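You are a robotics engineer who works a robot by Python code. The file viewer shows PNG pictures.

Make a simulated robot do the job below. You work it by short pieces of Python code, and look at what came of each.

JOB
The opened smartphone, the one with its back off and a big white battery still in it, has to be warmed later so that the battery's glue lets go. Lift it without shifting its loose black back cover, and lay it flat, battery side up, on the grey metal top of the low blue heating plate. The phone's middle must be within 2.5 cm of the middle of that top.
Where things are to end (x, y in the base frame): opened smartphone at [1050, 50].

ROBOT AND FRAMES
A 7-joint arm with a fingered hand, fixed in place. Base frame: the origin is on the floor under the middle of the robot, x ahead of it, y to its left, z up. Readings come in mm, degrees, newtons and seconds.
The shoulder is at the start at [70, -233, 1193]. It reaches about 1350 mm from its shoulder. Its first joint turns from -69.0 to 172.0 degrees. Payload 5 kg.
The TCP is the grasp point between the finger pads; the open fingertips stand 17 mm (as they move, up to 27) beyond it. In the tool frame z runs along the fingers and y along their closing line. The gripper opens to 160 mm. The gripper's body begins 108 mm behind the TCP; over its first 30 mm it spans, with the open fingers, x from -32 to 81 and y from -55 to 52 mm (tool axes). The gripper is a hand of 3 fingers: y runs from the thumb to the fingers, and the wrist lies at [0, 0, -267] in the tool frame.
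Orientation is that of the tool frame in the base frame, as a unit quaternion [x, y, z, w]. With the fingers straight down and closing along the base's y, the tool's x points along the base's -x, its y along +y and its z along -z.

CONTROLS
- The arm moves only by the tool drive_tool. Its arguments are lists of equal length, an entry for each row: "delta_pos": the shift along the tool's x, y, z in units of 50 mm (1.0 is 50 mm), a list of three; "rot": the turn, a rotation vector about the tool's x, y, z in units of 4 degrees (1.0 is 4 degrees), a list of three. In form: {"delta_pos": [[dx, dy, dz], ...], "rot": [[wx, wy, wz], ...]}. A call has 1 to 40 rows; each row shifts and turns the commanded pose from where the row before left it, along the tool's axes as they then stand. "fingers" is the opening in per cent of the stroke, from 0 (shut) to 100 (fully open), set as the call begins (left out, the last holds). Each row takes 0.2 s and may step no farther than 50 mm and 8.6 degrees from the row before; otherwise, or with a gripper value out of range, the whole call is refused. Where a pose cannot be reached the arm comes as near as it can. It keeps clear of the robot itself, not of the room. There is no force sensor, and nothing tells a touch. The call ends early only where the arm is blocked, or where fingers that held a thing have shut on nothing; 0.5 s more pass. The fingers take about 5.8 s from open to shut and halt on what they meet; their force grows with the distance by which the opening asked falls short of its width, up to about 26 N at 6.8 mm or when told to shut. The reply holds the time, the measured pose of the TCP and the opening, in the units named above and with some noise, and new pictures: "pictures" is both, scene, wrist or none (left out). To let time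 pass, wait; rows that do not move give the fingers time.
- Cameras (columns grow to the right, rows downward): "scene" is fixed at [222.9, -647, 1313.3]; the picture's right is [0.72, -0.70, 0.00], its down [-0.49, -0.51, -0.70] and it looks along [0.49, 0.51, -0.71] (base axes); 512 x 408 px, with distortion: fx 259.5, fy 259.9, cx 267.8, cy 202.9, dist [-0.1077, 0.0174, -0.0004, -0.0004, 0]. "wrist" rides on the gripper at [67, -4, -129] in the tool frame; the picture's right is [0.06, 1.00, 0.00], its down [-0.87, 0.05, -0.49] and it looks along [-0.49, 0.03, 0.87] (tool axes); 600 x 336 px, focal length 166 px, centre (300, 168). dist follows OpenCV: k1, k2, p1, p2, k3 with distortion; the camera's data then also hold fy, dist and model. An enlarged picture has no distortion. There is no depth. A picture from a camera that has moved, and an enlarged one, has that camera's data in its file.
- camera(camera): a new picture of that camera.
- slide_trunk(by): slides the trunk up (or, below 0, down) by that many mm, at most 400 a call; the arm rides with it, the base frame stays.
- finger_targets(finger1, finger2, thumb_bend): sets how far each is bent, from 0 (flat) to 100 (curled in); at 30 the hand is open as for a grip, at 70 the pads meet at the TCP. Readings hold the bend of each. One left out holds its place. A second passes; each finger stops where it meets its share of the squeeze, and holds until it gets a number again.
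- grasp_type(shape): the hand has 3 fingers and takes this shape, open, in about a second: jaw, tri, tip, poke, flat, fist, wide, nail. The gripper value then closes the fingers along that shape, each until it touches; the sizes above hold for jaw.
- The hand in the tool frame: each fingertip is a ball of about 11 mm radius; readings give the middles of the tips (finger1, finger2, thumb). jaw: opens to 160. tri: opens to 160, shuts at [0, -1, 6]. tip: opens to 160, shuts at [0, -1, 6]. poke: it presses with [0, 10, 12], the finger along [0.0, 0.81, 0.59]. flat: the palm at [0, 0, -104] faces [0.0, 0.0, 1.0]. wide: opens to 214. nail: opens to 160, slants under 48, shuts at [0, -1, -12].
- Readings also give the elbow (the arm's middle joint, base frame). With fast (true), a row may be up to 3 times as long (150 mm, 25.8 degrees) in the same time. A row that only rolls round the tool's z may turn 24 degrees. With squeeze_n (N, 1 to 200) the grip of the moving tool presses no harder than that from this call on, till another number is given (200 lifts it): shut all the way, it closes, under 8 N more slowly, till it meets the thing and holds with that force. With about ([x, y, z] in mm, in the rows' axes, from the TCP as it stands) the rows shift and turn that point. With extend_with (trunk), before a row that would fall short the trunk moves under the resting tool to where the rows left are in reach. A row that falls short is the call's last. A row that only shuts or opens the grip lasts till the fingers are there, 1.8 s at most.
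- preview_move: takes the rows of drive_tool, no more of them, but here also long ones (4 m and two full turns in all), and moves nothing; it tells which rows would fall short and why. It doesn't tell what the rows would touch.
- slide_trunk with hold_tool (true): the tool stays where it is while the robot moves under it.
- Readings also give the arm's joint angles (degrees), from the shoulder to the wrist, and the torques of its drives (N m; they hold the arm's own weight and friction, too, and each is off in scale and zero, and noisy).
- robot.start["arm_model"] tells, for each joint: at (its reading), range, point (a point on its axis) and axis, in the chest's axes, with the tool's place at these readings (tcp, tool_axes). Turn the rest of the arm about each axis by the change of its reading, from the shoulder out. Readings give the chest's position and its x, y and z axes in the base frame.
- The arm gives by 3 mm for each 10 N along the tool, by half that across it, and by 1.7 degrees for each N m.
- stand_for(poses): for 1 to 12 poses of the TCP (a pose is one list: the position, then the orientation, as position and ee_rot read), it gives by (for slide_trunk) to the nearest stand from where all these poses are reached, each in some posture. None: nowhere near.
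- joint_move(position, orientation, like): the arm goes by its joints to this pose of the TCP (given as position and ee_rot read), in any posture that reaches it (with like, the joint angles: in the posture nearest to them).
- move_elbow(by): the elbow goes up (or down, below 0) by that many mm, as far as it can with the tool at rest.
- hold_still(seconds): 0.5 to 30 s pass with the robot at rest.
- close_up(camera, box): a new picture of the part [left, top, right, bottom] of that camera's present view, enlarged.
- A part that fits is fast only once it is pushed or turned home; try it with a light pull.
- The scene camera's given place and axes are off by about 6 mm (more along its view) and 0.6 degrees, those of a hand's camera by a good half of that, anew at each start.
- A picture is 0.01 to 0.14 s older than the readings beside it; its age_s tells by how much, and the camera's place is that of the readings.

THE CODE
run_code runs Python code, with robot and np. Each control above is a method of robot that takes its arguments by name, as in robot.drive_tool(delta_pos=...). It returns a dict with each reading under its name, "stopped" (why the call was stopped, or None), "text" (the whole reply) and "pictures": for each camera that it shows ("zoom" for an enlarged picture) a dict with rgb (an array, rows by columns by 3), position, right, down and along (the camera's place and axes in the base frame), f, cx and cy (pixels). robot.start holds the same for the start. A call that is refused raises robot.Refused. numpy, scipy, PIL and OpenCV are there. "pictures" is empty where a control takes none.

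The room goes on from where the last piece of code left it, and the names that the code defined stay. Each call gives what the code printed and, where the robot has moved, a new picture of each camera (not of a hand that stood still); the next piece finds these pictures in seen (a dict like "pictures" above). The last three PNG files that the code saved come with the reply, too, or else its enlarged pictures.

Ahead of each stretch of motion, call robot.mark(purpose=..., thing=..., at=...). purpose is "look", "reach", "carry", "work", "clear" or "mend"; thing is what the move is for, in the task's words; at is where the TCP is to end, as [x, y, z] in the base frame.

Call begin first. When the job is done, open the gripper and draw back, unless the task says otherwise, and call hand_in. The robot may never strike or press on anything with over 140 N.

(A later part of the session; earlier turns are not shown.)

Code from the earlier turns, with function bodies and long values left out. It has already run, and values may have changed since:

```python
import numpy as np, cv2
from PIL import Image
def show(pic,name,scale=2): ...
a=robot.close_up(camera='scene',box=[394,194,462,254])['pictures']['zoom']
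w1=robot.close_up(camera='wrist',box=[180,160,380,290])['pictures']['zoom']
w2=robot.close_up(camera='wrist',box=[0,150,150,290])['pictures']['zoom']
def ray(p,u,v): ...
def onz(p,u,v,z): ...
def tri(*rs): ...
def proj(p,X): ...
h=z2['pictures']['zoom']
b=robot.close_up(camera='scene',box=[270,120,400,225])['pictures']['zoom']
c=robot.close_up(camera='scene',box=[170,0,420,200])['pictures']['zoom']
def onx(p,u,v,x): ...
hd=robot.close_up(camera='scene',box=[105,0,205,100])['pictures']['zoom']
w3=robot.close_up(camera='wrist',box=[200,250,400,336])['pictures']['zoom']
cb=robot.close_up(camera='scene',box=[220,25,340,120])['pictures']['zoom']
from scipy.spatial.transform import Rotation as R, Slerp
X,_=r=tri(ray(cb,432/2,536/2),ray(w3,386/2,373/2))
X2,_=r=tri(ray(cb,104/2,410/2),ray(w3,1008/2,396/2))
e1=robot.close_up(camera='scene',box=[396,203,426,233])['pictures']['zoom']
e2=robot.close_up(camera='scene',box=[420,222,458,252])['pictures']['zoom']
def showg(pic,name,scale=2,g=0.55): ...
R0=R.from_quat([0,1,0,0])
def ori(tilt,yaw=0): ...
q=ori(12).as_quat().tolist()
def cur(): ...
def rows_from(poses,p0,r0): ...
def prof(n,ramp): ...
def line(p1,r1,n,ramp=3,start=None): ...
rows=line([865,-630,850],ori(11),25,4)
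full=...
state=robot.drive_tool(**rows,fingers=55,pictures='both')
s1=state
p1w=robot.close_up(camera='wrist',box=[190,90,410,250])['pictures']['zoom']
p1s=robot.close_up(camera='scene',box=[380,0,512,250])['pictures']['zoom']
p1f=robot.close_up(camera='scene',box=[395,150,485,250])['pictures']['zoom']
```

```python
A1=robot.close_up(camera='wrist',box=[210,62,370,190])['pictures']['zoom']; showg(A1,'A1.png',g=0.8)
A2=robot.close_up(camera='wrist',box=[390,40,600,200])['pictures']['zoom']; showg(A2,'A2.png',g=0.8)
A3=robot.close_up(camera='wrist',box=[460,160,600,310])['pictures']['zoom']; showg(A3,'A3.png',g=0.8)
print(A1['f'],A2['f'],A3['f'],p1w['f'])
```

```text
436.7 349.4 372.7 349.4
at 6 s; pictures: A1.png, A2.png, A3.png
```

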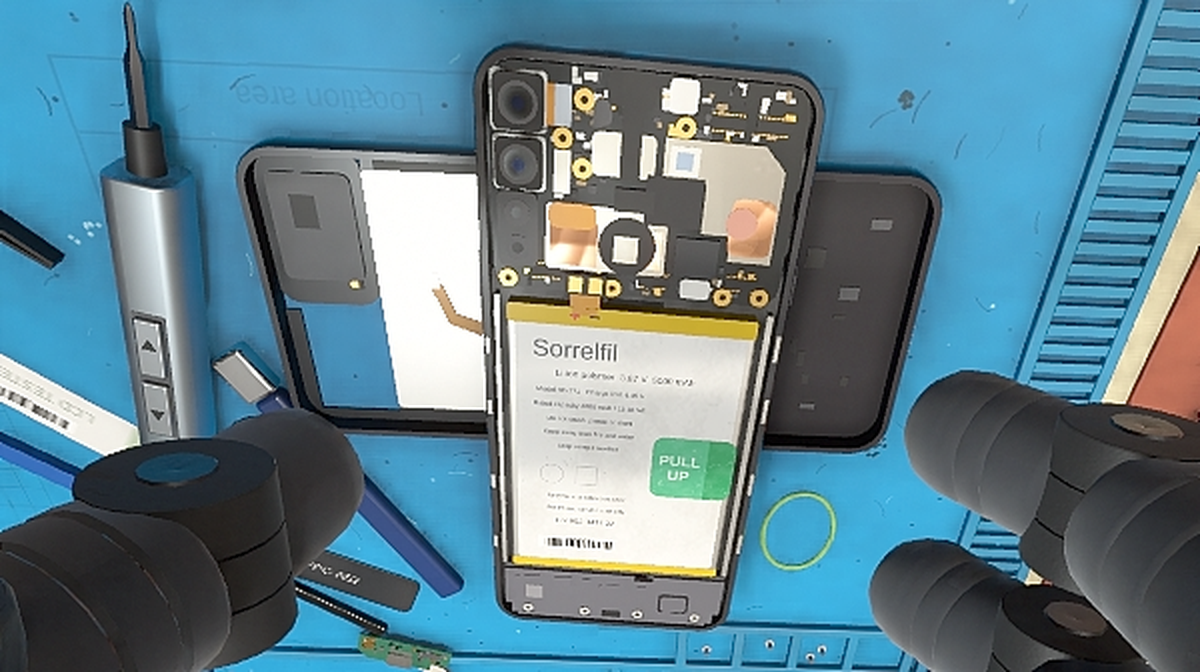

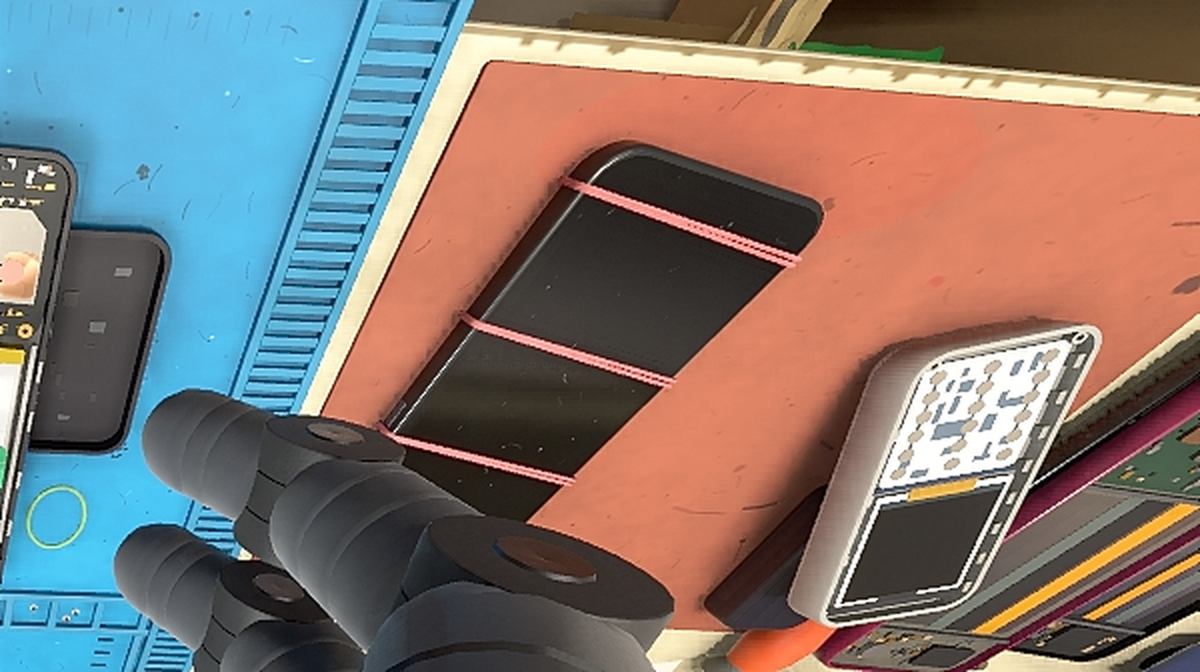

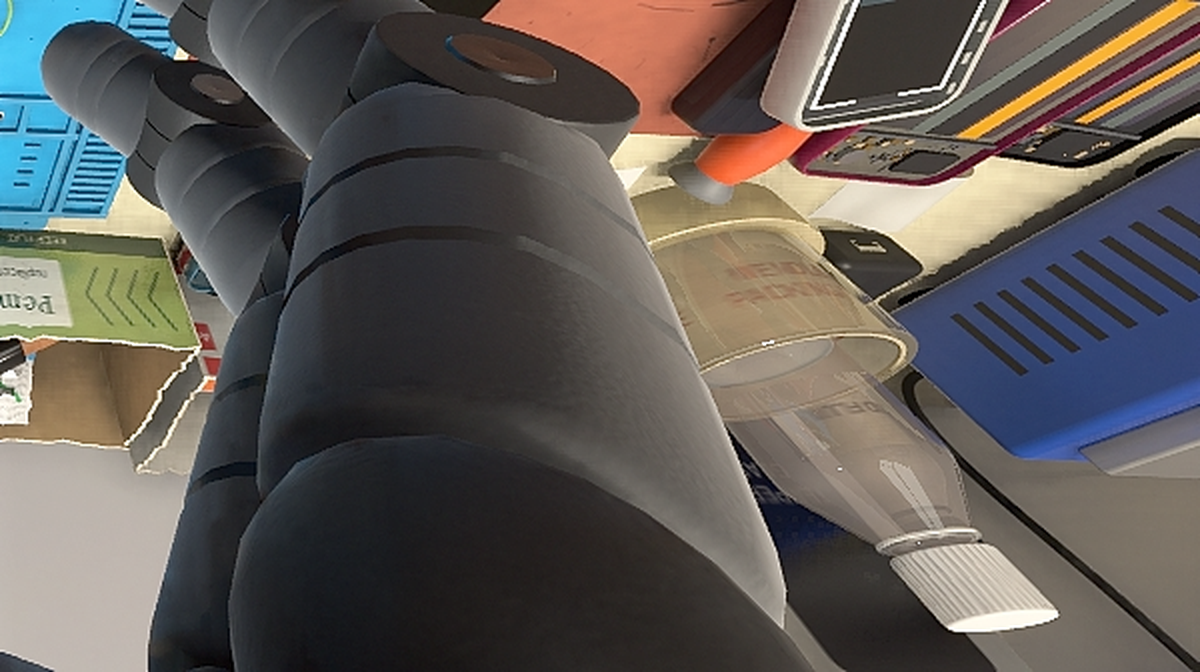

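```python
from scipy.optimize import least_squares
from scipy.ndimage import map_coordinates
def outline(pic,c,angs,r0,r1):
    g=pic['rgb'].astype(float)[...,2]; out=[]
    for t in np.radians(angs):
        rr=np.arange(r0,r1,0.25)/2
        u=c[0]/2+rr*np.cos(t); v=c[1]/2+rr*np.sin(t)
        s=map_coordinates(g,[v-.5,u-.5],order=1); d=s[8:]-s[:-8]; k=d.argmax()+4
        if d.max()>50: out.append((u[k]*2,v[k]*2))
    return out
OL={2:outline(A1,(301,473),range(-60,50,10),50,75),0:outline(A1,(967,428),range(130,260,10),48,72),1:outline(A1,(927,594),range(140,260,10),45,68)}
im=cv2.resize(A1['rgb'],None,fx=2,fy=2,interpolation=cv2.INTER_CUBIC)
for k in OL:
    for u,v in OL[k]: cv2.circle(im,(int(u),int(v)),2,(255,0,0),-1)
Image.fromarray(im).save('ol.png')
pics={'a':(a,'S'),'b':(b,'S'),'c':(c,'S'),'h':(h,'S'),'cb':(cb,'S'),'hd':(hd,'S'),'e1':(e1,'S'),'e2':(e2,'S'),'w1':(w1,0),'w2':(w2,0),'w3':(w3,0),'A1':(A1,1),'A2':(A2,1),'A3':(A3,1)}
poses=[robot.start,s1]
F={}
for nm,p,q in [('scr1',(531,98),(694,618)),('scr2',(611,139),(637,614)),('scr3',(687,177),(585,611)),('scr4',(769,217),(528,607)),('g1',(309,330),(759,298)),('g2',(350,351),(722,298)),('g3',(591,488),(507,277)),('g4',(458,510),(582,168)),('g5',(467,538),(562,138)),('g6',(429,546),(584,99)),('g7',(333,476),(685,127)),('bsq',(346,458),(685,161)),('pink',(305,388),(742,223)),('mspot',(74,404),(906,99)),('ring',(329,129),(798,531)),('c1',(131,332),(881,225)),('c2',(185,301),(849,294)),('c3',(270,237),(807,406)),('csq',(803,682),(304,211)),('cg',(784,608),(355,284)),('ss',(520,65),(707,650))]:
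    F[nm]={'a':p,'A1':q}
F['rc']={'b':(757,746),'A2':(487,61)}
F['rc2']={'b':(251,444),'w2':(328,92)}
F['rspot']={'b':(331,416),'A2':(1187,285),'w2':(343,158)}
F['strip']={'b':(493,355),'A2':(942,490),'w2':(286,274)}
F['green']={'h':(74,476),'w1':(408,324)}
F['pNL']={'h':(208,264),'w1':(301,504)}
F['pFL']={'h':(405,180),'w1':(331,622)}
F['pFR']={'h':(786,333),'A3':(1113,477)}
F['v1']={'h':(769,451),'A3':(1022,374)}
F['v2']={'h':(761,521),'A3':(957,316)}
F['cab1']={'cb':(432,536),'w3':(386,373)}
F['cab2']={'cb':(104,410),'w3':(1008,396)}
F['cap']={'c':(712,476),'A3':(1003,620)}
def cam(name,x):
    p,k=pics[name]; q=dict(p)
    if k=='S':
        dR=R.from_rotvec(x[3:6],degrees=True); q['position']=p['position']+x[0:3]
    else:
        Rt=R.from_quat(poses[k]['ee_rot']); e=x[13+6*k:19+6*k]
        dR=R.from_rotvec(Rt.apply(x[9:12])+e[3:],degrees=True); q['position']=p['position']+Rt.apply(x[6:9])+e[:3]
    M=dR.as_matrix()
    for s in ('right','down','along'): q[s]=M@p[s]
    return q
OLS=[('A1',OL)]
def solve():
    names=list(F); n0=13+6*len(poses)
    X0=np.array([tri(*[ray(pics[k][0],u/2,v/2) for k,(u,v) in F[n].items()])[0] for n in names])
    def res(x):
        C={k:cam(k,x) for k in pics}; X=x[n0:].reshape(-1,3)
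        r=list(x[0:3]/6)+list(x[3:6]/.5)+list(x[6:9]/3)+list(x[9:12]/.3)+[(x[12]-10.7)/.7]
        for k in range(len(poses)):
            e=x[13+6*k:19+6*k]; r+=list(e[:3]/.6)+list(e[3:]/.15)
        for n,P in zip(names,X):
            for k,uv in F[n].items(): r+=list((proj(C[k],P)*2-uv)/1.5)
        for nm,ol in OLS:
            k=pics[nm][1]; xx=x.copy(); xx[13:n0]=0; cc=cam(nm,xx); st=poses[k]
            for i in ol:
                P=np.array(st['position'])+R.from_quat(st['ee_rot']).apply(st['fingertips'][i])
                for u,v in ol[i]:
                    o,d=ray(cc,u/2,v/2); r.append((np.linalg.norm(np.cross(P-o,d))-x[12])/1.2)
        return np.array(r)
    x0=np.r_[np.zeros(n0),X0.ravel()]; x0[12]=10.7
    s=least_squares(res,x0,loss='soft_l1')
    cov=np.linalg.inv(s.jac.T@s.jac); sd=np.sqrt(np.diag(cov))
    print('cost',s.cost,'cams',s.x[:n0].round(2).tolist())
    PX=dict(zip(names,s.x[n0:].reshape(-1,3)))
    for n,e in zip(names,sd[n0:].reshape(-1,3)): print(n,PX[n],e,[float(np.linalg.norm(proj(cam(k,s.x),PX[n])*2-uv).round(1)) for k,uv in F[n].items()])
    return s.x,PX
xs,PX=solve()
```

```text
cost 5.576482470097479 cams [-4.47, -3.12, -0.37, 0.17, 0.01, 0.03, -1.71, 3.24, 2.02, 0.0, 0.06, -0.37, 10.58, 0.08, 0.0, -0.02, -0.07, 0.01, 0.09, -0.04, 0.03, 0.02, 0.07, 0.0, -0.01]
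scr1 [ 970.7 -606.8  762.1] [3.7 1.  3.5] [0.2, 0.2]
scr2 [ 970.5 -625.1  761.9] [3.8 1.  3.7] [0.1, 0.1]
scr3 [ 970.9 -641.9  761.5] [3.8 1.  3.7] [0.3, 0.5]
scr4 [ 968.9 -659.6  763. ] [3.5 1.  3.4] [0.0, 0.0]
g1 [ 863.8 -601.5  760.1] [1.7 0.9 2.4] [0.1, 0.1]
g2 [ 864.6 -610.4  759.8] [1.8 0.9 2.4] [0.1, 0.1]
g3 [ 862.8 -662.1  759.9] [1.8 0.9 2.4] [0.5, 0.8]
g4 [ 836.8 -644.8  759.7] [1.6 0.9 2.4] [0.2, 0.3]
g5 [ 831.  -649.2  759.4] [1.6 0.9 2.4] [0.0, 0.0]
g6 [ 823.  -644.5  759.7] [1.6 0.9 2.3] [0.0, 0.0]
g7 [ 826.9 -622.8  759.9] [1.6 0.9 2.3] [0.3, 0.4]
bsq [ 833.7 -622.4  759.9] [1.6 0.9 2.4] [0.7, 0.9]
pink [ 846.  -608.1  760.6] [1.7 0.9 2.4] [0.1, 0.1]
mspot [ 821.2 -573.4  746.1] [1.6 0.9 2.4] [0.0, 0.0]
ring [ 943.7 -576.5  748.7] [2.5 1.  2.9] [0.3, 0.4]
c1 [ 848.6 -572.8  747.9] [1.7 0.9 2.4] [0.3, 0.3]
c2 [ 866.3 -577.   748.1] [1.7 0.9 2.4] [0.2, 0.2]
c3 [ 899.3 -581.9  748.5] [2.  1.  2.6] [0.2, 0.2]
csq [ 854.6 -712.   748.8] [1.8 1.1 2.4] [0.1, 0.1]
cg [ 872.4 -702.7  748.2] [1.8 1.  2.5] [0.2, 0.3]
ss [ 999.4 -599.3  748.4] [4.6 1.1 4.2] [0.3, 0.5]
rc [ 790.1 -490.9  743.6] [1.5 1.1 2.4] [0.2, 0.1]
rc2 [ 789.6 -231.8  743.4] [1.8 2.1 2.3] [0.9, 1.2]
rspot [ 830.7 -245.7  745.2] [1.7 1.9 2.3] [0.5, 0.2, 0.3]
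strip [ 894.4 -285.8  769. ] [1.8 1.8 2.4] [0.6, 0.3, 1.4]
green [951.8 187.  740.9] [2.9 1.8 3.1] [0.3, 0.4]
pNL [995.4 151.9 827.7] [2.7 1.8 3. ] [0.5, 0.6]
pFL [1109.4  152.1  828.6] [3.1 1.9 3.3] [0.0, 0.0]
pFR [1102.1  -51.   832.4] [2.7 3.1 2.9] [0.4, 0.5]
v1 [1088.5  -60.4  793.2] [2.7 3.1 2.9] [0.1, 0.1]
v2 [1086.2  -62.9  765.8] [2.7 3.1 3. ] [0.6, 0.8]
cab1 [1120.1  264.9  836.4] [3.8 1.7 3.6] [0.6, 0.4]
cab2 [1120.9  592.   835.6] [6.8 3.9 5.1] [1.2, 0.7]
cap [1070.8 -213.9  893.4] [2.8 3.2 2.6] [0.2, 0.1]
at 6 s; pictures: ol.png
```

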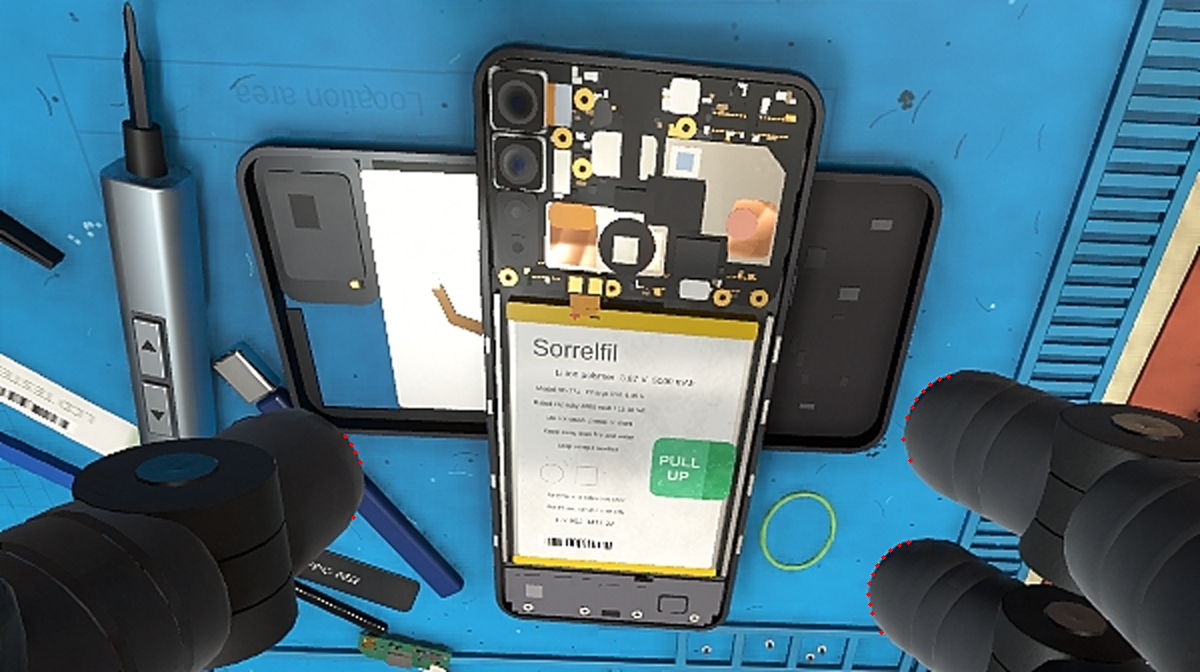

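```python
r_=robot.close_up(camera='wrist',box=[330,128,400,196]); print(r_.keys()); T1=r_['pictures']['zoom']; showg(T1,'T1.png',g=.7)
T2=robot.close_up(camera='wrist',box=[195,128,265,190])['pictures']['zoom']; showg(T2,'T2.png',g=.7)
C=cam('A1',xs)
print('right(-y) edge',[onz(C,u/2,v/2,762.5) for u,v in [(474,100),(479,250),(487,430),(495,590)]])
print('left(+y) edge',[onz(C,u/2,v/2,762.5) for u,v in [(823,125),(799,260),(760,460),(733,600)]])
print('near',[onz(C,u/2,v/2,755.5) for u,v in [(530,43),(780,70)]],'far',[onz(C,u/2,v/2,762.5) for u,v in [(530,621),(700,631)]])
print('cover near rim',[onz(C,u/2,v/2,754.5) for u,v in [(300,150),(450,158),(830,175),(900,179)]])
print('cover far rim',[onz(C,u/2,v/2,754.5) for u,v in [(360,429),(470,434),(780,447),(860,450)]])
print('cover ends',[onz(C,u/2,v/2,754.5) for u,v in [(936,220),(890,425),(243,190),(285,390)]])
Cc=cam('c',xs); Cb=cam('cb',xs)
wall=onz(Cb,556/2,489/2,PX['cab1'][2]); print('wall',wall)
s=onx(Cc,965/2,193/2,wall[0]+1); print('shelf',s,onz(Cc,850/2,241/2,s[2]),onz(Cc,166/2,97/2,s[2]),'bin',onz(Cc,400/2,141/2,s[2]))
Ch=cam('h',xs); pl=np.array([onz(Ch,uv[0]/2,uv[1]/2,829) for uv in [(208,264),(405,180),(786,333),(591,433)]]); print(pl,pl.mean(0))
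# hand radii at the start pose
Cd=cam('hd',xs); p0=np.array(robot.start['position'])
for uv in [(385,232),(526,240),(514,185),(497,160),(492,137),(584,305),(604,378)]:
    o,d=ray(Cd,uv[0]/2,uv[1]/2); t=((p0-o)[:2]@d[:2])/(d[:2]@d[:2]); P=o+t*d
    print(uv,'r',np.linalg.norm((P-p0)[:2]).round(1),'behind TCP',(P-p0)[2].round(1))
```

```text
dict_keys(['stopped', 'text', '4.94 times; it has an f, cx and cy of its own', 'pictures'])
right(-y) edge [array([ 824.1, -667.2,  762.5]), array([ 855.7, -668.1,  762.5]), array([ 904.6, -669. ,  762.5]), array([ 962.9, -669.7,  762.5])]
left(+y) edge [array([ 823.9, -594. ,  762.5]), array([ 852.9, -594. ,  762.5]), array([ 908.9, -594.8,  762.5]), array([ 961.7, -595.6,  762.5])]
near [array([ 814.2, -656.1,  755.5]), array([ 815.6, -603.8,  755.5])] far [array([ 975.6, -659.2,  762.5]), array([ 976.1, -604.5,  762.5])]
cover near rim [array([ 838.9, -708.2,  754.5]), array([ 838.3, -674.8,  754.5]), array([ 836. , -588.9,  754.5]), array([ 835.8, -572.9,  754.5])]
cover far rim [array([ 911.9, -705.7,  754.5]), array([ 911.4, -675.3,  754.5]), array([ 909.5, -588.4,  754.5]), array([ 908.8, -565.8,  754.5])]
cover ends [array([ 844.3, -562.2,  754.5]), array([ 900.2, -559.3,  754.5]), array([ 848.6, -723. ,  754.5]), array([ 900.9, -724.1,  754.5])]
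wall [1232.8  266.   836.4]
shelf [1233.8 -297.9 1117.7] [1024.7 -301.7 1117.7] [1030.3  594.8 1117.7] bin [1046.1  200.2 1117.7]
[[ 993.5  150.1  829. ]
 [1108.5  151.3  829. ]
 [1108.   -46.9  829. ]
 [ 993.5  -47.9  829. ]] [1050.9   51.7  829. ]
(385, 232) r 26.7 behind TCP 188.0
(526, 240) r 31.7 behind TCP 181.5
(514, 185) r 32.9 behind TCP 201.8
(497, 160) r 28.6 behind TCP 210.9
(492, 137) r 29.2 behind TCP 219.1
(584, 305) r 49.6 behind TCP 155.5
(604, 378) r 50.2 behind TCP 125.9
at 6 s; pictures: T1.png, T2.png
```

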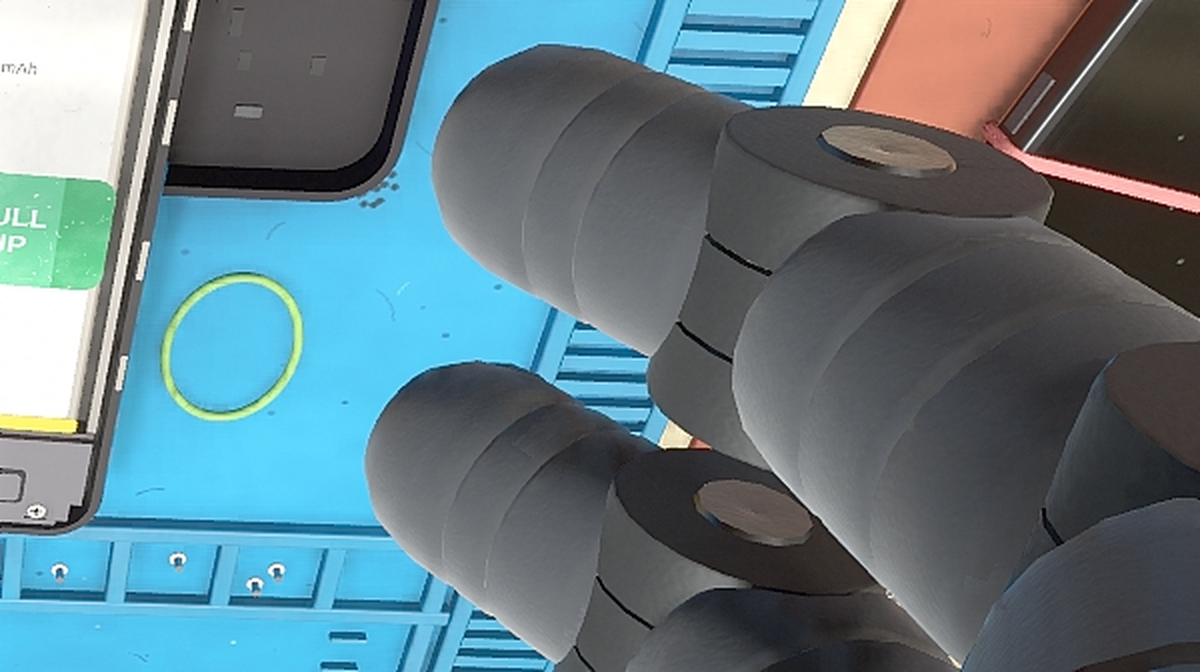

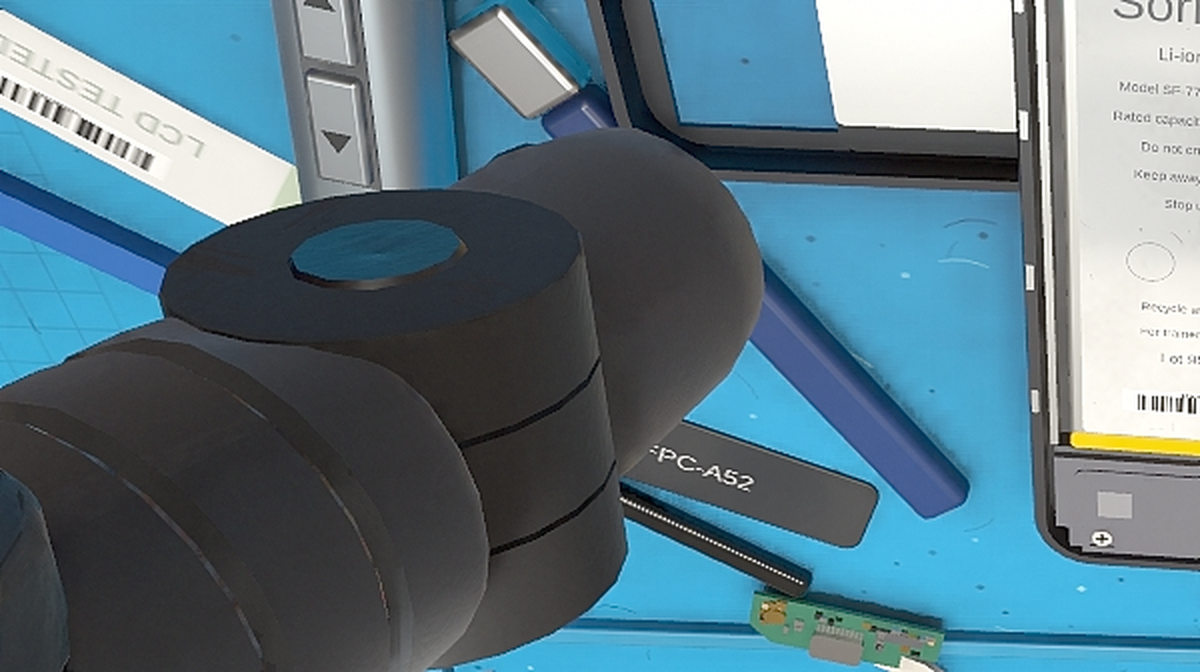

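```python
pics['T1']=(T1,1); pics['T2']=(T2,1)
OLS=[('T1',{0:[(540,44),(503,57),(472,79),(448,108),(435,140),(432,165),(437,197),(455,237),(485,266)],1:[(478,361),(430,368),(398,391),(376,420),(365,455),(368,490),(383,528),(410,557)]}),('T2',{2:[(630,128),(670,143),(712,170),(741,208),(758,248),(763,290),(755,335),(730,375)]})]
for k in ('pFR','v1','v2'): F.pop(k,None)
xs,PX=solve()
C=cam('A1',xs); zt=PX['g1'][2]+2.6; zb=zt-8.3
print('right(-y) edge',[onz(C,u/2,v/2,zt) for u,v in [(474,100),(479,250),(487,430),(495,590)]])
print('left(+y) edge',[onz(C,u/2,v/2,zt) for u,v in [(823,125),(799,260),(760,460),(733,600)]])
print('near',[onz(C,u/2,v/2,zb+1) for u,v in [(530,43),(780,70)]],'far',[onz(C,u/2,v/2,zt) for u,v in [(530,621),(700,631)]])
print('cover near rim',[onz(C,u/2,v/2,zb) for u,v in [(300,150),(450,158),(830,175),(900,179)]])
print('cover far rim',[onz(C,u/2,v/2,zb) for u,v in [(360,429),(470,434),(780,447),(860,450)]])
print('cover ends',[onz(C,u/2,v/2,zb) for u,v in [(936,220),(890,425),(243,190),(285,390)]])
# wall heights from the scene view
E=cam('e1',xs); P=onz(E,600/2,201/2,PX['c3'][2]-.5); print('cover inner foot',P,'top',onx(E,620/2,173/2,P[0]))
P=onz(E,270/2,537/2,PX['mspot'][2]+.5); print('cover outer foot',P,'top',onx(E,292/2,495/2,P[0]))
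P=onz(E,540/2,732/2,zt); print('phone near top',P,'bottom',onx(E,515/2,781/2,P[0]))
```

```text
cost 6.093880755340769 cams [-3.99, -3.19, -0.72, 0.16, -0.0, 0.04, -2.29, 3.16, 2.42, 0.01, 0.07, -0.4, 10.74, 0.06, 0.0, -0.02, -0.07, 0.01, 0.07, -0.03, 0.03, 0.03, 0.07, 0.0, -0.02]
scr1 [ 971.2 -607.   761.9] [3.8 1.  3.6] [0.2, 0.3]
scr2 [ 971.  -625.2  761.7] [3.9 1.  3.7] [0.1, 0.1]
scr3 [ 971.4 -642.   761.3] [3.9 1.  3.7] [0.3, 0.5]
scr4 [ 969.5 -659.7  762.8] [3.5 1.  3.4] [0.0, 0.0]
g1 [ 864.4 -601.6  759.8] [1.6 0.9 2.3] [0.1, 0.1]
g2 [ 865.2 -610.5  759.5] [1.6 0.9 2.4] [0.1, 0.1]
g3 [ 863.4 -662.2  759.6] [1.6 1.  2.4] [0.5, 0.8]
g4 [ 837.4 -644.9  759.4] [1.5 0.9 2.3] [0.2, 0.3]
g5 [ 831.6 -649.3  759.1] [1.5 0.9 2.3] [0.0, 0.0]
g6 [ 823.6 -644.7  759.3] [1.5 0.9 2.3] [0.0, 0.0]
g7 [ 827.5 -622.9  759.6] [1.5 0.9 2.3] [0.3, 0.4]
bsq [ 834.4 -622.5  759.6] [1.5 0.9 2.3] [0.7, 0.9]
pink [ 846.6 -608.2  760.3] [1.5 0.9 2.3] [0.1, 0.1]
mspot [ 821.8 -573.5  745.7] [1.5 0.9 2.3] [0.0, 0.0]
ring [ 944.2 -576.6  748.5] [2.5 1.1 2.8] [0.3, 0.4]
c1 [ 849.2 -573.   747.6] [1.6 1.  2.3] [0.3, 0.3]
c2 [ 866.9 -577.2  747.8] [1.6 1.  2.4] [0.2, 0.2]
c3 [ 899.9 -582.   748.2] [1.9 1.  2.5] [0.2, 0.2]
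csq [ 855.2 -712.2  748.5] [1.6 1.1 2.4] [0.0, 0.1]
cg [ 873.  -702.8  747.9] [1.7 1.1 2.4] [0.2, 0.3]
ss [ 999.9 -599.4  748.2] [4.9 1.2 4.3] [0.3, 0.5]
rc [ 790.7 -491.1  743.2] [1.4 1.2 2.3] [0.2, 0.2]
rc2 [ 790.2 -231.9  743. ] [1.7 2.1 2.2] [0.9, 1.2]
rspot [ 831.2 -245.8  744.7] [1.6 2.  2.2] [0.5, 0.2, 0.3]
strip [ 894.9 -285.8  768.6] [1.7 1.9 2.2] [0.6, 0.3, 1.4]
green [952.3 186.9 740.4] [2.8 1.9 3.1] [0.3, 0.4]
pNL [995.8 151.9 827.2] [2.7 1.8 2.9] [0.4, 0.6]
pFL [1109.9  152.   828.1] [3.  1.9 3.2] [0.0, 0.0]
cab1 [1120.5  264.9  835.9] [3.8 1.7 3.5] [0.6, 0.5]
cab2 [1121.3  591.9  835.1] [6.8 3.8 5.1] [1.2, 0.7]
cap [1071.4 -213.8  892.9] [2.8 3.1 2.6] [0.1, 0.0]
right(-y) edge [array([ 824.6, -667.3,  762.4]), array([ 856.3, -668.2,  762.4]), array([ 905.1, -669. ,  762.4]), array([ 963.3, -669.8,  762.4])]
left(+y) edge [array([ 824.4, -594.2,  762.4]), array([ 853.4, -594.1,  762.4]), array([ 909.4, -595. ,  762.4]), array([ 962.1, -595.7,  762.4])]
near [array([ 814.8, -656.3,  755.1]), array([ 816.2, -603.9,  755.1])] far [array([ 976. , -659.3,  762.4]), array([ 976.5, -604.6,  762.4])]
cover near rim [array([ 839.6, -708.4,  754.1]), array([ 839. , -674.9,  754.1]), array([ 836.7, -589. ,  754.1]), array([ 836.4, -573. ,  754.1])]
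cover far rim [array([ 912.6, -705.9,  754.1]), array([ 912.1, -675.4,  754.1]), array([ 910.1, -588.5,  754.1]), array([ 909.5, -565.9,  754.1])]
cover ends [array([ 844.9, -562.3,  754.1]), array([ 900.8, -559.4,  754.1]), array([ 849.3, -723.2,  754.1]), array([ 901.6, -724.3,  754.1])]
cover inner foot [ 911.1 -583.4  747.7] top [ 911.1 -583.7  752.6]
cover outer foot [ 836.  -579.9  746.2] top [ 836.  -579.6  753.2]
phone near top [ 812.9 -613.8  762.4] bottom [ 812.9 -614.3  754.6]
at 6 s; pictures: none, as the robot has not moved
```

```python
G=[873,-631.1,770]; RG=ori(10,-0.9)
robot.mark(purpose='reach',thing='opened smartphone',at=G)
state=robot.drive_tool(**line(G,RG,8,3.5),pictures='wrist'); print(state['text']); s2=state
B1=robot.close_up(camera='wrist',box=[190,85,410,245])['pictures']['zoom']; showg(B1,'B1.png',g=0.7)
B2=robot.close_up(camera='wrist',box=[320,115,400,200])['pictures']['zoom']; showg(B2,'B2.png',g=0.6)
B3=robot.close_up(camera='wrist',box=[195,110,275,195])['pictures']['zoom']; showg(B3,'B3.png',g=0.6)
```

```text
time: 8.1
position: [873.0, -631.2, 769.8]
ee_rot: [0.009, 0.996, -0.001, 0.09]
gripper_width: 87.8
shape: jaw
bend: [48.0, 48.0, 48.0]
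fingertips: [[14.7, 54.2, 5.9], [-14.9, 54.1, 5.3], [0.1, -55.7, 5.0]]
joint angles: [105.1, 56.5, -124.3, 76.8, -60.9, 8.7, 22.9]
joint torques: [42.72, -10.16, 21.77, -9.32, 0.06, -0.66, 0.23]
elbow: [399.8, -682.7, 1260.9]
joints allow a turn about the tool's z of: [160.0, -200.0]
trunk travel left (down, up): [-583.0, 357.0]
chest position: [4.7, -6.9, 1190.9]
chest axes: [[1.0, 0.0, -0.0045], [0.0, 1.0, 0.0058], [0.0045, -0.0058, 1.0]]
at 8 s; pictures: scene, wrist, B1.png, B2.png, B3.png
```

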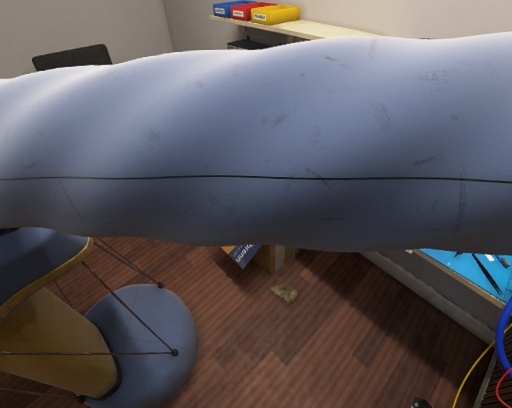

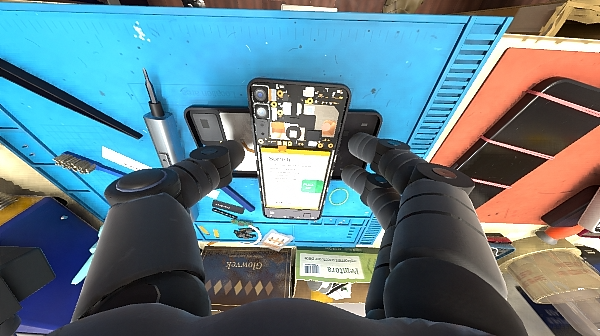

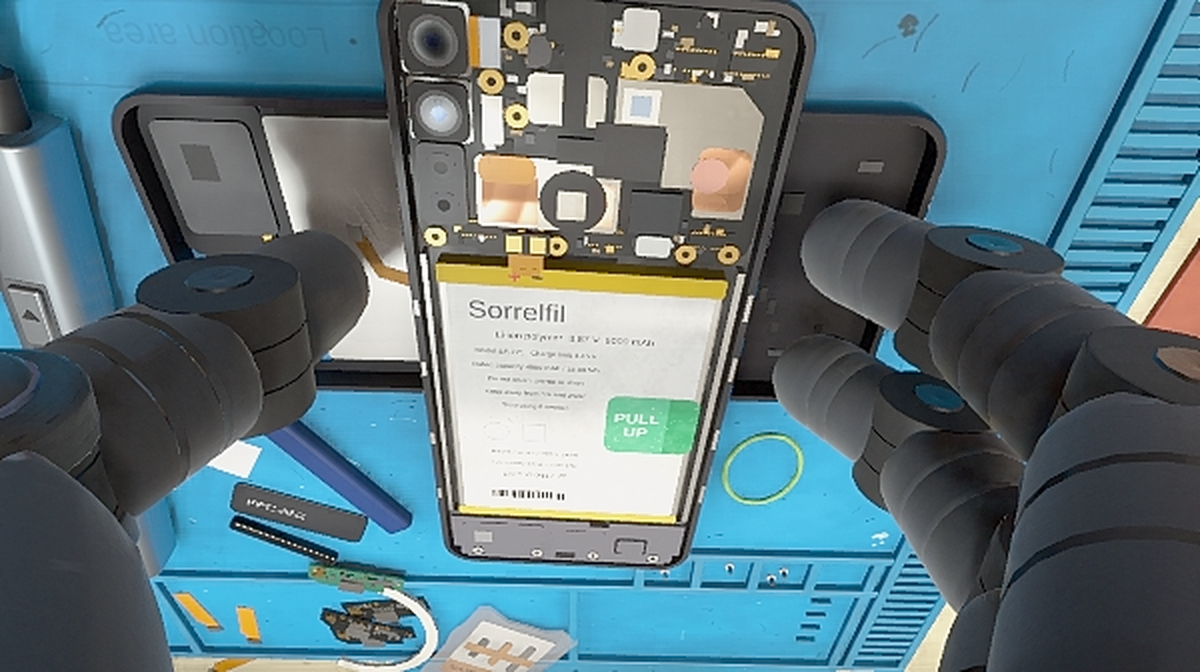

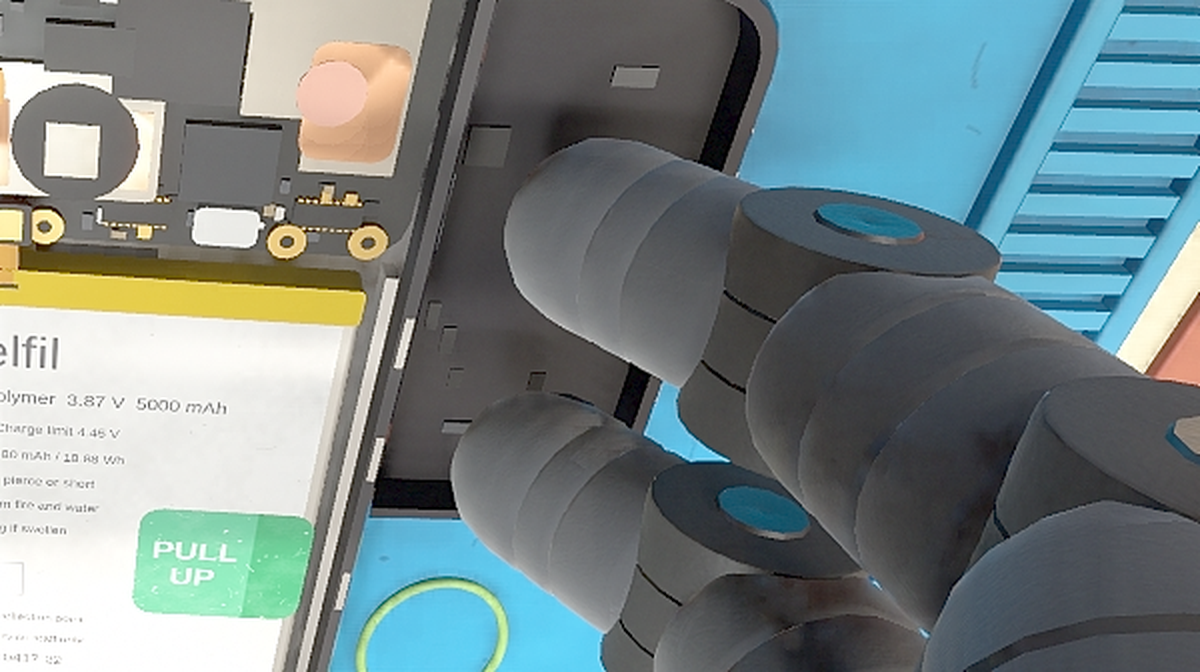

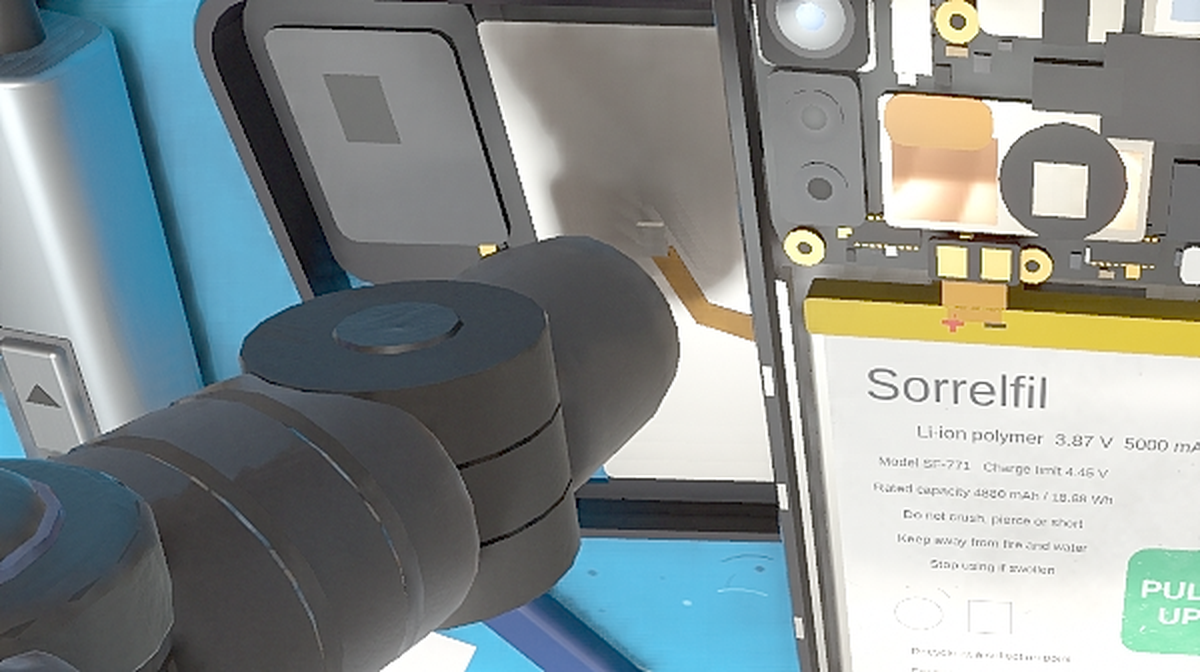

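```python
poses.append(s2); pics['B1']=(B1,2)
for n,uv in dict(scr1=(653,558),scr2=(593,555),scr3=(537,553),scr4=(478,550),g1=(729,255),g2=(686,254),g3=(435,236),g4=(516,116),g5=(491,81),g6=(515,35),g7=(641,67),bsq=(642,106),pink=(710,175),mspot=(908,24),ring=(762,468),c1=(871,167),csq=(199,162),cg=(268,238),ss=(664,572)).items(): F[n]['B1']=uv
xs,PX=solve()
for t in state['fingertips']: print(cur()[0]+cur()[1].apply(t))
C=cam('B1',xs); zt=PX['g1'][2]+2.6
print([onz(C,u/2,v/2,zt) for u,v in [(380,40),(406,260),(441,530),(813,50),(756,275),(697,530)]])
```

```text
cost 8.309692488206645 cams [-3.91, -2.99, 0.42, 0.15, 0.1, 0.02, -2.43, 3.11, 2.45, -0.02, 0.12, -0.36, 10.76, 0.06, -0.0, -0.03, -0.09, 0.02, 0.09, -0.38, 0.07, -0.0, 0.04, 0.07, -0.01, 0.34, -0.04, 0.03, 0.06, -0.07, -0.02]
scr1 [ 970.7 -607.   761.4] [2.9 0.8 2.8] [0.2, 0.3, 0.1]
scr2 [ 970.2 -625.2  761.4] [3.  0.8 2.9] [0.1, 0.2, 0.2]
scr3 [ 970.1 -642.   761.4] [2.9 0.8 2.8] [0.5, 0.6, 0.4]
scr4 [ 969.3 -659.8  761.9] [2.7 0.8 2.6] [0.3, 0.2, 0.3]
g1 [ 863.8 -601.6  759.5] [1.4 0.7 2.1] [0.2, 0.2, 0.4]
g2 [ 864.4 -610.5  759.3] [1.5 0.7 2.1] [0.1, 0.6, 0.6]
g3 [ 862.8 -662.2  759.3] [1.5 0.7 2.1] [0.5, 0.8, 0.1]
g4 [ 836.9 -644.9  759.1] [1.3 0.7 2.1] [0.2, 0.3, 0.2]
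g5 [ 831.  -649.3  758.9] [1.3 0.7 2. ] [0.2, 0.3, 0.4]
g6 [ 822.9 -644.7  759.1] [1.3 0.7 2. ] [0.2, 0.2, 0.3]
g7 [ 827.  -622.9  759.2] [1.3 0.7 2.1] [0.7, 0.3, 0.6]
bsq [ 833.7 -622.4  759.4] [1.3 0.7 2.1] [1.3, 0.3, 0.9]
pink [ 846.1 -608.2  760. ] [1.4 0.7 2.1] [0.1, 0.1, 0.1]
mspot [ 821.1 -573.5  745.5] [1.3 0.7 2. ] [0.2, 0.2, 0.4]
ring [ 944.  -576.6  747.6] [2.1 0.8 2.4] [1.0, 0.1, 1.0]
c1 [ 848.5 -572.9  747.4] [1.4 0.7 2.1] [0.1, 0.5, 0.3]
c2 [ 866.3 -577.1  747.5] [1.5 0.7 2.2] [0.2, 0.2]
c3 [ 899.3 -582.   747.8] [1.7 0.8 2.3] [0.1, 0.2]
csq [ 854.5 -712.2  748.3] [1.4 0.8 2.1] [0.1, 0.3, 0.3]
cg [ 872.5 -702.9  747.5] [1.5 0.8 2.1] [0.4, 0.3, 0.5]
ss [ 999.5 -599.4  747.5] [3.5 0.9 3.1] [0.1, 0.6, 0.6]
rc [ 790.  -491.   743.1] [1.3 1.  2.1] [0.3, 0.2]
rc2 [ 789.6 -231.7  742.8] [1.6 1.9 2.1] [0.9, 1.2]
rspot [ 830.6 -245.6  744.5] [1.5 1.8 2.1] [0.4, 0.1, 0.3]
strip [ 894.4 -285.7  768.2] [1.6 1.8 2.1] [0.6, 0.2, 1.3]
green [951.6 186.9 740.2] [2.7 1.8 2.9] [0.3, 0.5]
pNL [995.3 151.9 826.9] [2.6 1.7 2.8] [0.5, 0.6]
pFL [1109.3  152.   827.6] [2.9 1.8 3.1] [0.0, 0.0]
cab1 [1119.9  264.7  835.4] [3.6 1.7 3.4] [0.6, 0.4]
cab2 [1120.6  591.5  834.7] [6.5 3.7 4.8] [1.3, 0.7]
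cap [1071.3 -213.7  892.2] [2.7 3.1 2.4] [0.1, 0.0]
[ 860.6 -576.8  761.3]
[ 889.6 -577.4  767.2]
[ 872.8 -686.9  764.9]
[array([ 824. , -666.8,  762.1]), array([ 867.2, -668.1,  762.1]), array([ 959.6, -669.8,  762.1]), array([ 821.9, -594.9,  762.1]), array([ 866.8, -595.8,  762.1]), array([ 954.8, -595.9,  762.1])]
at 8 s; pictures: none, as the robot has not moved
```

```python
robot.mark(purpose='reach',thing='opened smartphone',at=G)
state=robot.drive_tool(delta_pos=[[0,0,0]],rot=[[0,0,0]],fingers=0,squeeze_n=18,pictures='wrist'); print(state['text']); s3=state
C1=robot.close_up(camera='wrist',box=[190,85,410,245])['pictures']['zoom']; showg(C1,'C1.png',g=0.7)
C2=robot.close_up(camera='wrist',box=[320,115,400,200])['pictures']['zoom']; showg(C2,'C2.png',g=0.6)
C3=robot.close_up(camera='wrist',box=[195,110,275,195])['pictures']['zoom']; showg(C3,'C3.png',g=0.6)
```

```text
time: 10.6
position: [874.2, -631.6, 772.5]
ee_rot: [0.007, 0.996, -0.003, 0.086]
gripper_width: 55.0
shape: jaw
bend: [56.0, 59.0, 55.0]
fingertips: [[15.1, 39.4, 5.2], [-15.4, 33.1, 5.9], [0.6, -38.7, 4.8]]
joint angles: [105.2, 56.2, -124.4, 76.6, -61.3, 8.7, 22.8]
joint torques: [40.33, -8.34, 17.98, -9.77, -0.38, -0.73, 0.29]
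elbow: [403.3, -682.4, 1261.7]
joints allow a turn about the tool's z of: [160.0, -200.0]
trunk travel left (down, up): [-583.0, 357.0]
chest position: [4.3, -6.4, 1191.0]
chest axes: [[1.0, 0.0001, -0.0041], [0.0, 1.0, 0.0053], [0.0041, -0.0053, 1.0]]
at 11 s; pictures: scene, wrist, C1.png, C2.png, C3.png
```

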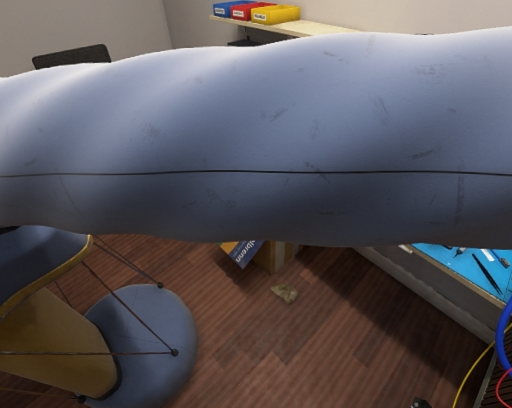

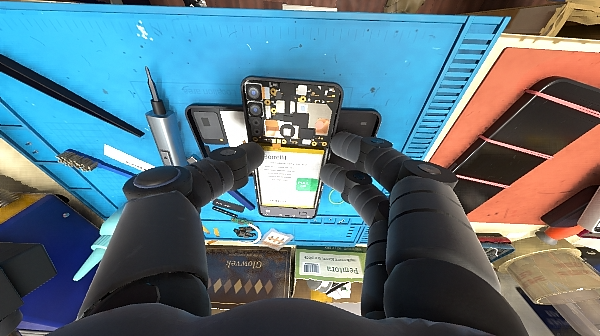

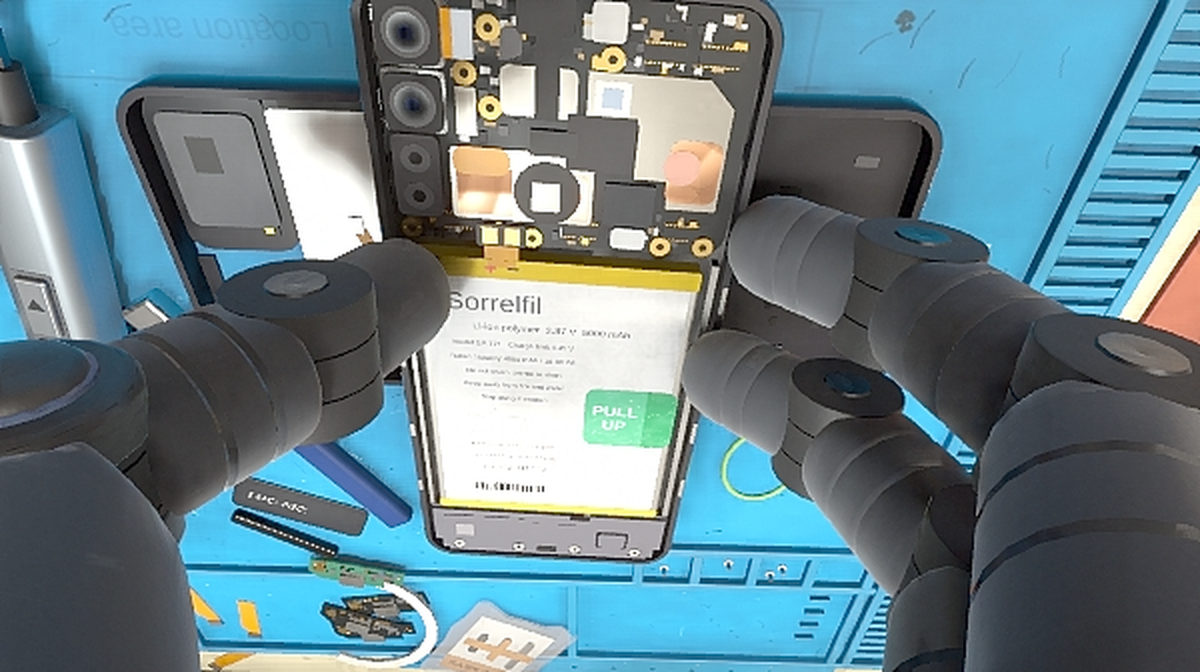

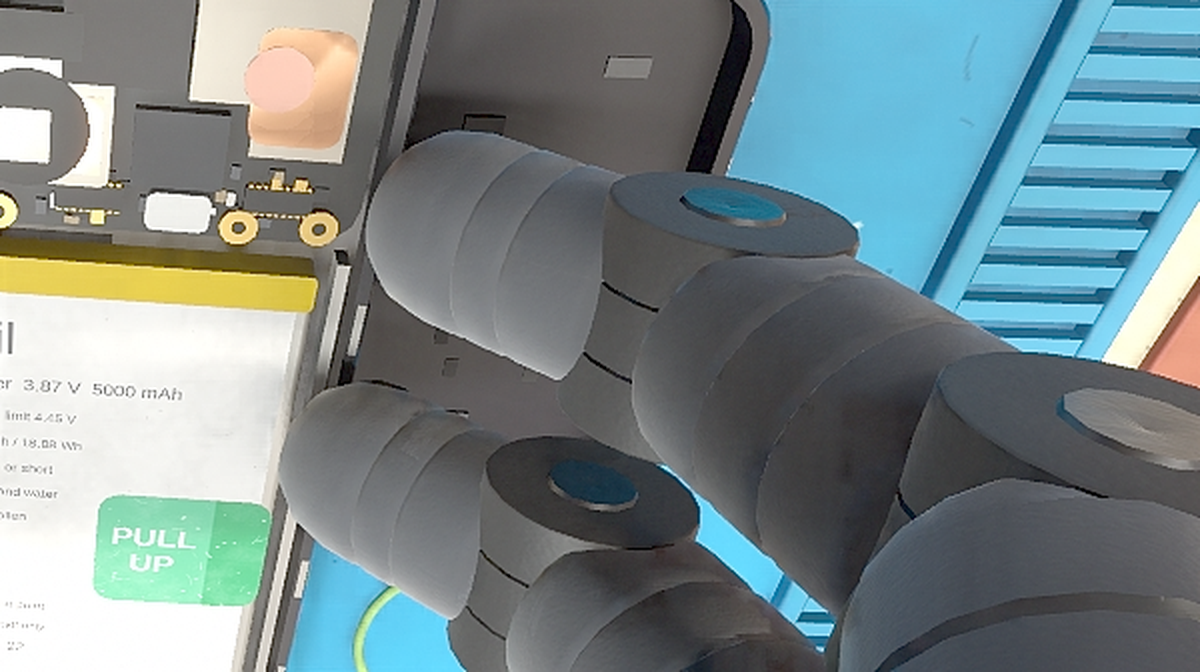

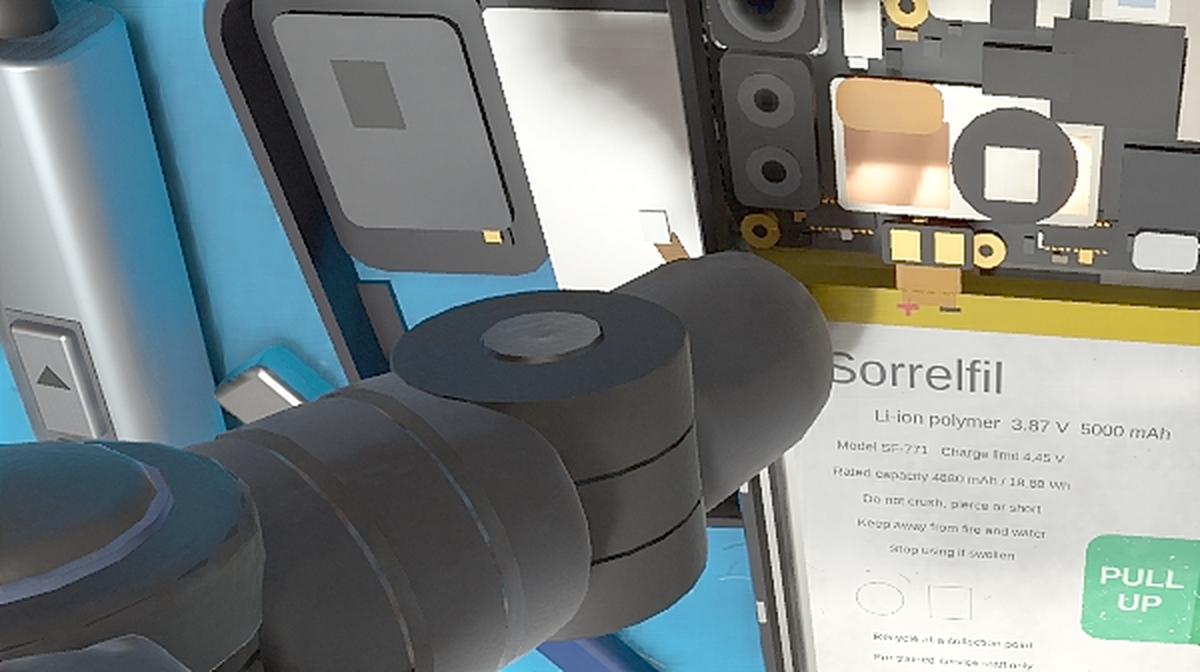

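```python
def wcam(p,st,x=None):
    x=xs if x is None else x
    q=dict(p); Rt=R.from_quat(st['ee_rot']); M=R.from_rotvec(Rt.apply(x[9:12]),degrees=True).as_matrix()
    q['position']=p['position']+Rt.apply(x[6:9])
    for s in ('right','down','along'): q[s]=M@p[s]
    return q
PC=np.array([895,-631.8,758.])
def pnp(C,obs,t0=np.zeros(3)):
    def res(y): return np.concatenate([proj(C,R.from_rotvec(y[3:],degrees=True).apply(PX[n]-PC)+PC+y[:3])*2-uv for n,uv in obs.items()])
    s=least_squares(res,np.r_[t0,0,0,0]); print('shift',s.x[:3],'rot',s.x[3:],'rms',np.sqrt(np.mean(s.fun**2)).round(2)); return s.x
C=wcam(C1,s3)
y3=pnp(C,dict(scr1=(634,552),scr2=(574,549),scr3=(519,546),scr4=(460,543),g1=(702,247),g2=(659,246),g3=(412,227),g4=(490,107),g5=(464,72),g6=(488,27),g7=(613,59),bsq=(614,98),pink=(682,166)))
for n,uv in dict(mspot=(905,20),c1=(867,162),csq=(203,155),cg=(270,231),ss=(664,568)).items(): print(n,onz(C,uv[0]/2,uv[1]/2,PX[n][2])-PX[n])
for t in state['fingertips']: print(cur()[0]+cur()[1].apply(t))
Ca,CA,CB=cam('a',xs),cam('A1',xs),cam('B1',xs)
def t3(p,q,r): return tri(ray(Ca,p[0]/2,p[1]/2),ray(CA,q[0]/2,q[1]/2),ray(CB,r[0]/2,r[1]/2))
print('rim marks',t3((306,286),(778,350),(750,308)),t3((343,241),(765,411),(734,377)),t3((391,187),(751,481),(717,455)),t3((654,455),(487,331),(410,290)))
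D1=robot.close_up(camera='wrist',box=[240,70,350,135])['pictures']['zoom']; showg(D1,'D1.png',g=0.5)
D2=robot.close_up(camera='wrist',box=[245,175,335,225])['pictures']['zoom']; showg(D2,'D2.png',g=0.5)
```

```text
shift [-0.2 -5.  -1. ] rot [-0.4  0.1 -0.2] rms 0.43
mspot [-0.5 -0.   0. ]
c1 [-0.6 -0.3  0. ]
csq [-0.4  0.1  0. ]
cg [-0.3  0.   0. ]
ss [-2.   0.1  0. ]
[ 860.8 -592.   764.6]
[ 890.9 -598.8  769.2]
[ 873.9 -670.3  767.9]
rim marks (array([ 877.3, -594.9,  759. ]), [0.6, 0.2, 0.4]) (array([ 894.2, -595.7,  761.7]), [0.7, 0.5, 1.2]) (array([ 912.7, -597.1,  767.8]), [1.7, 0.7, 2.3]) (array([ 873.7, -667.3,  765.3]), [0.7, 0.7, 1.0])
at 11 s; pictures: D1.png, D2.png
```

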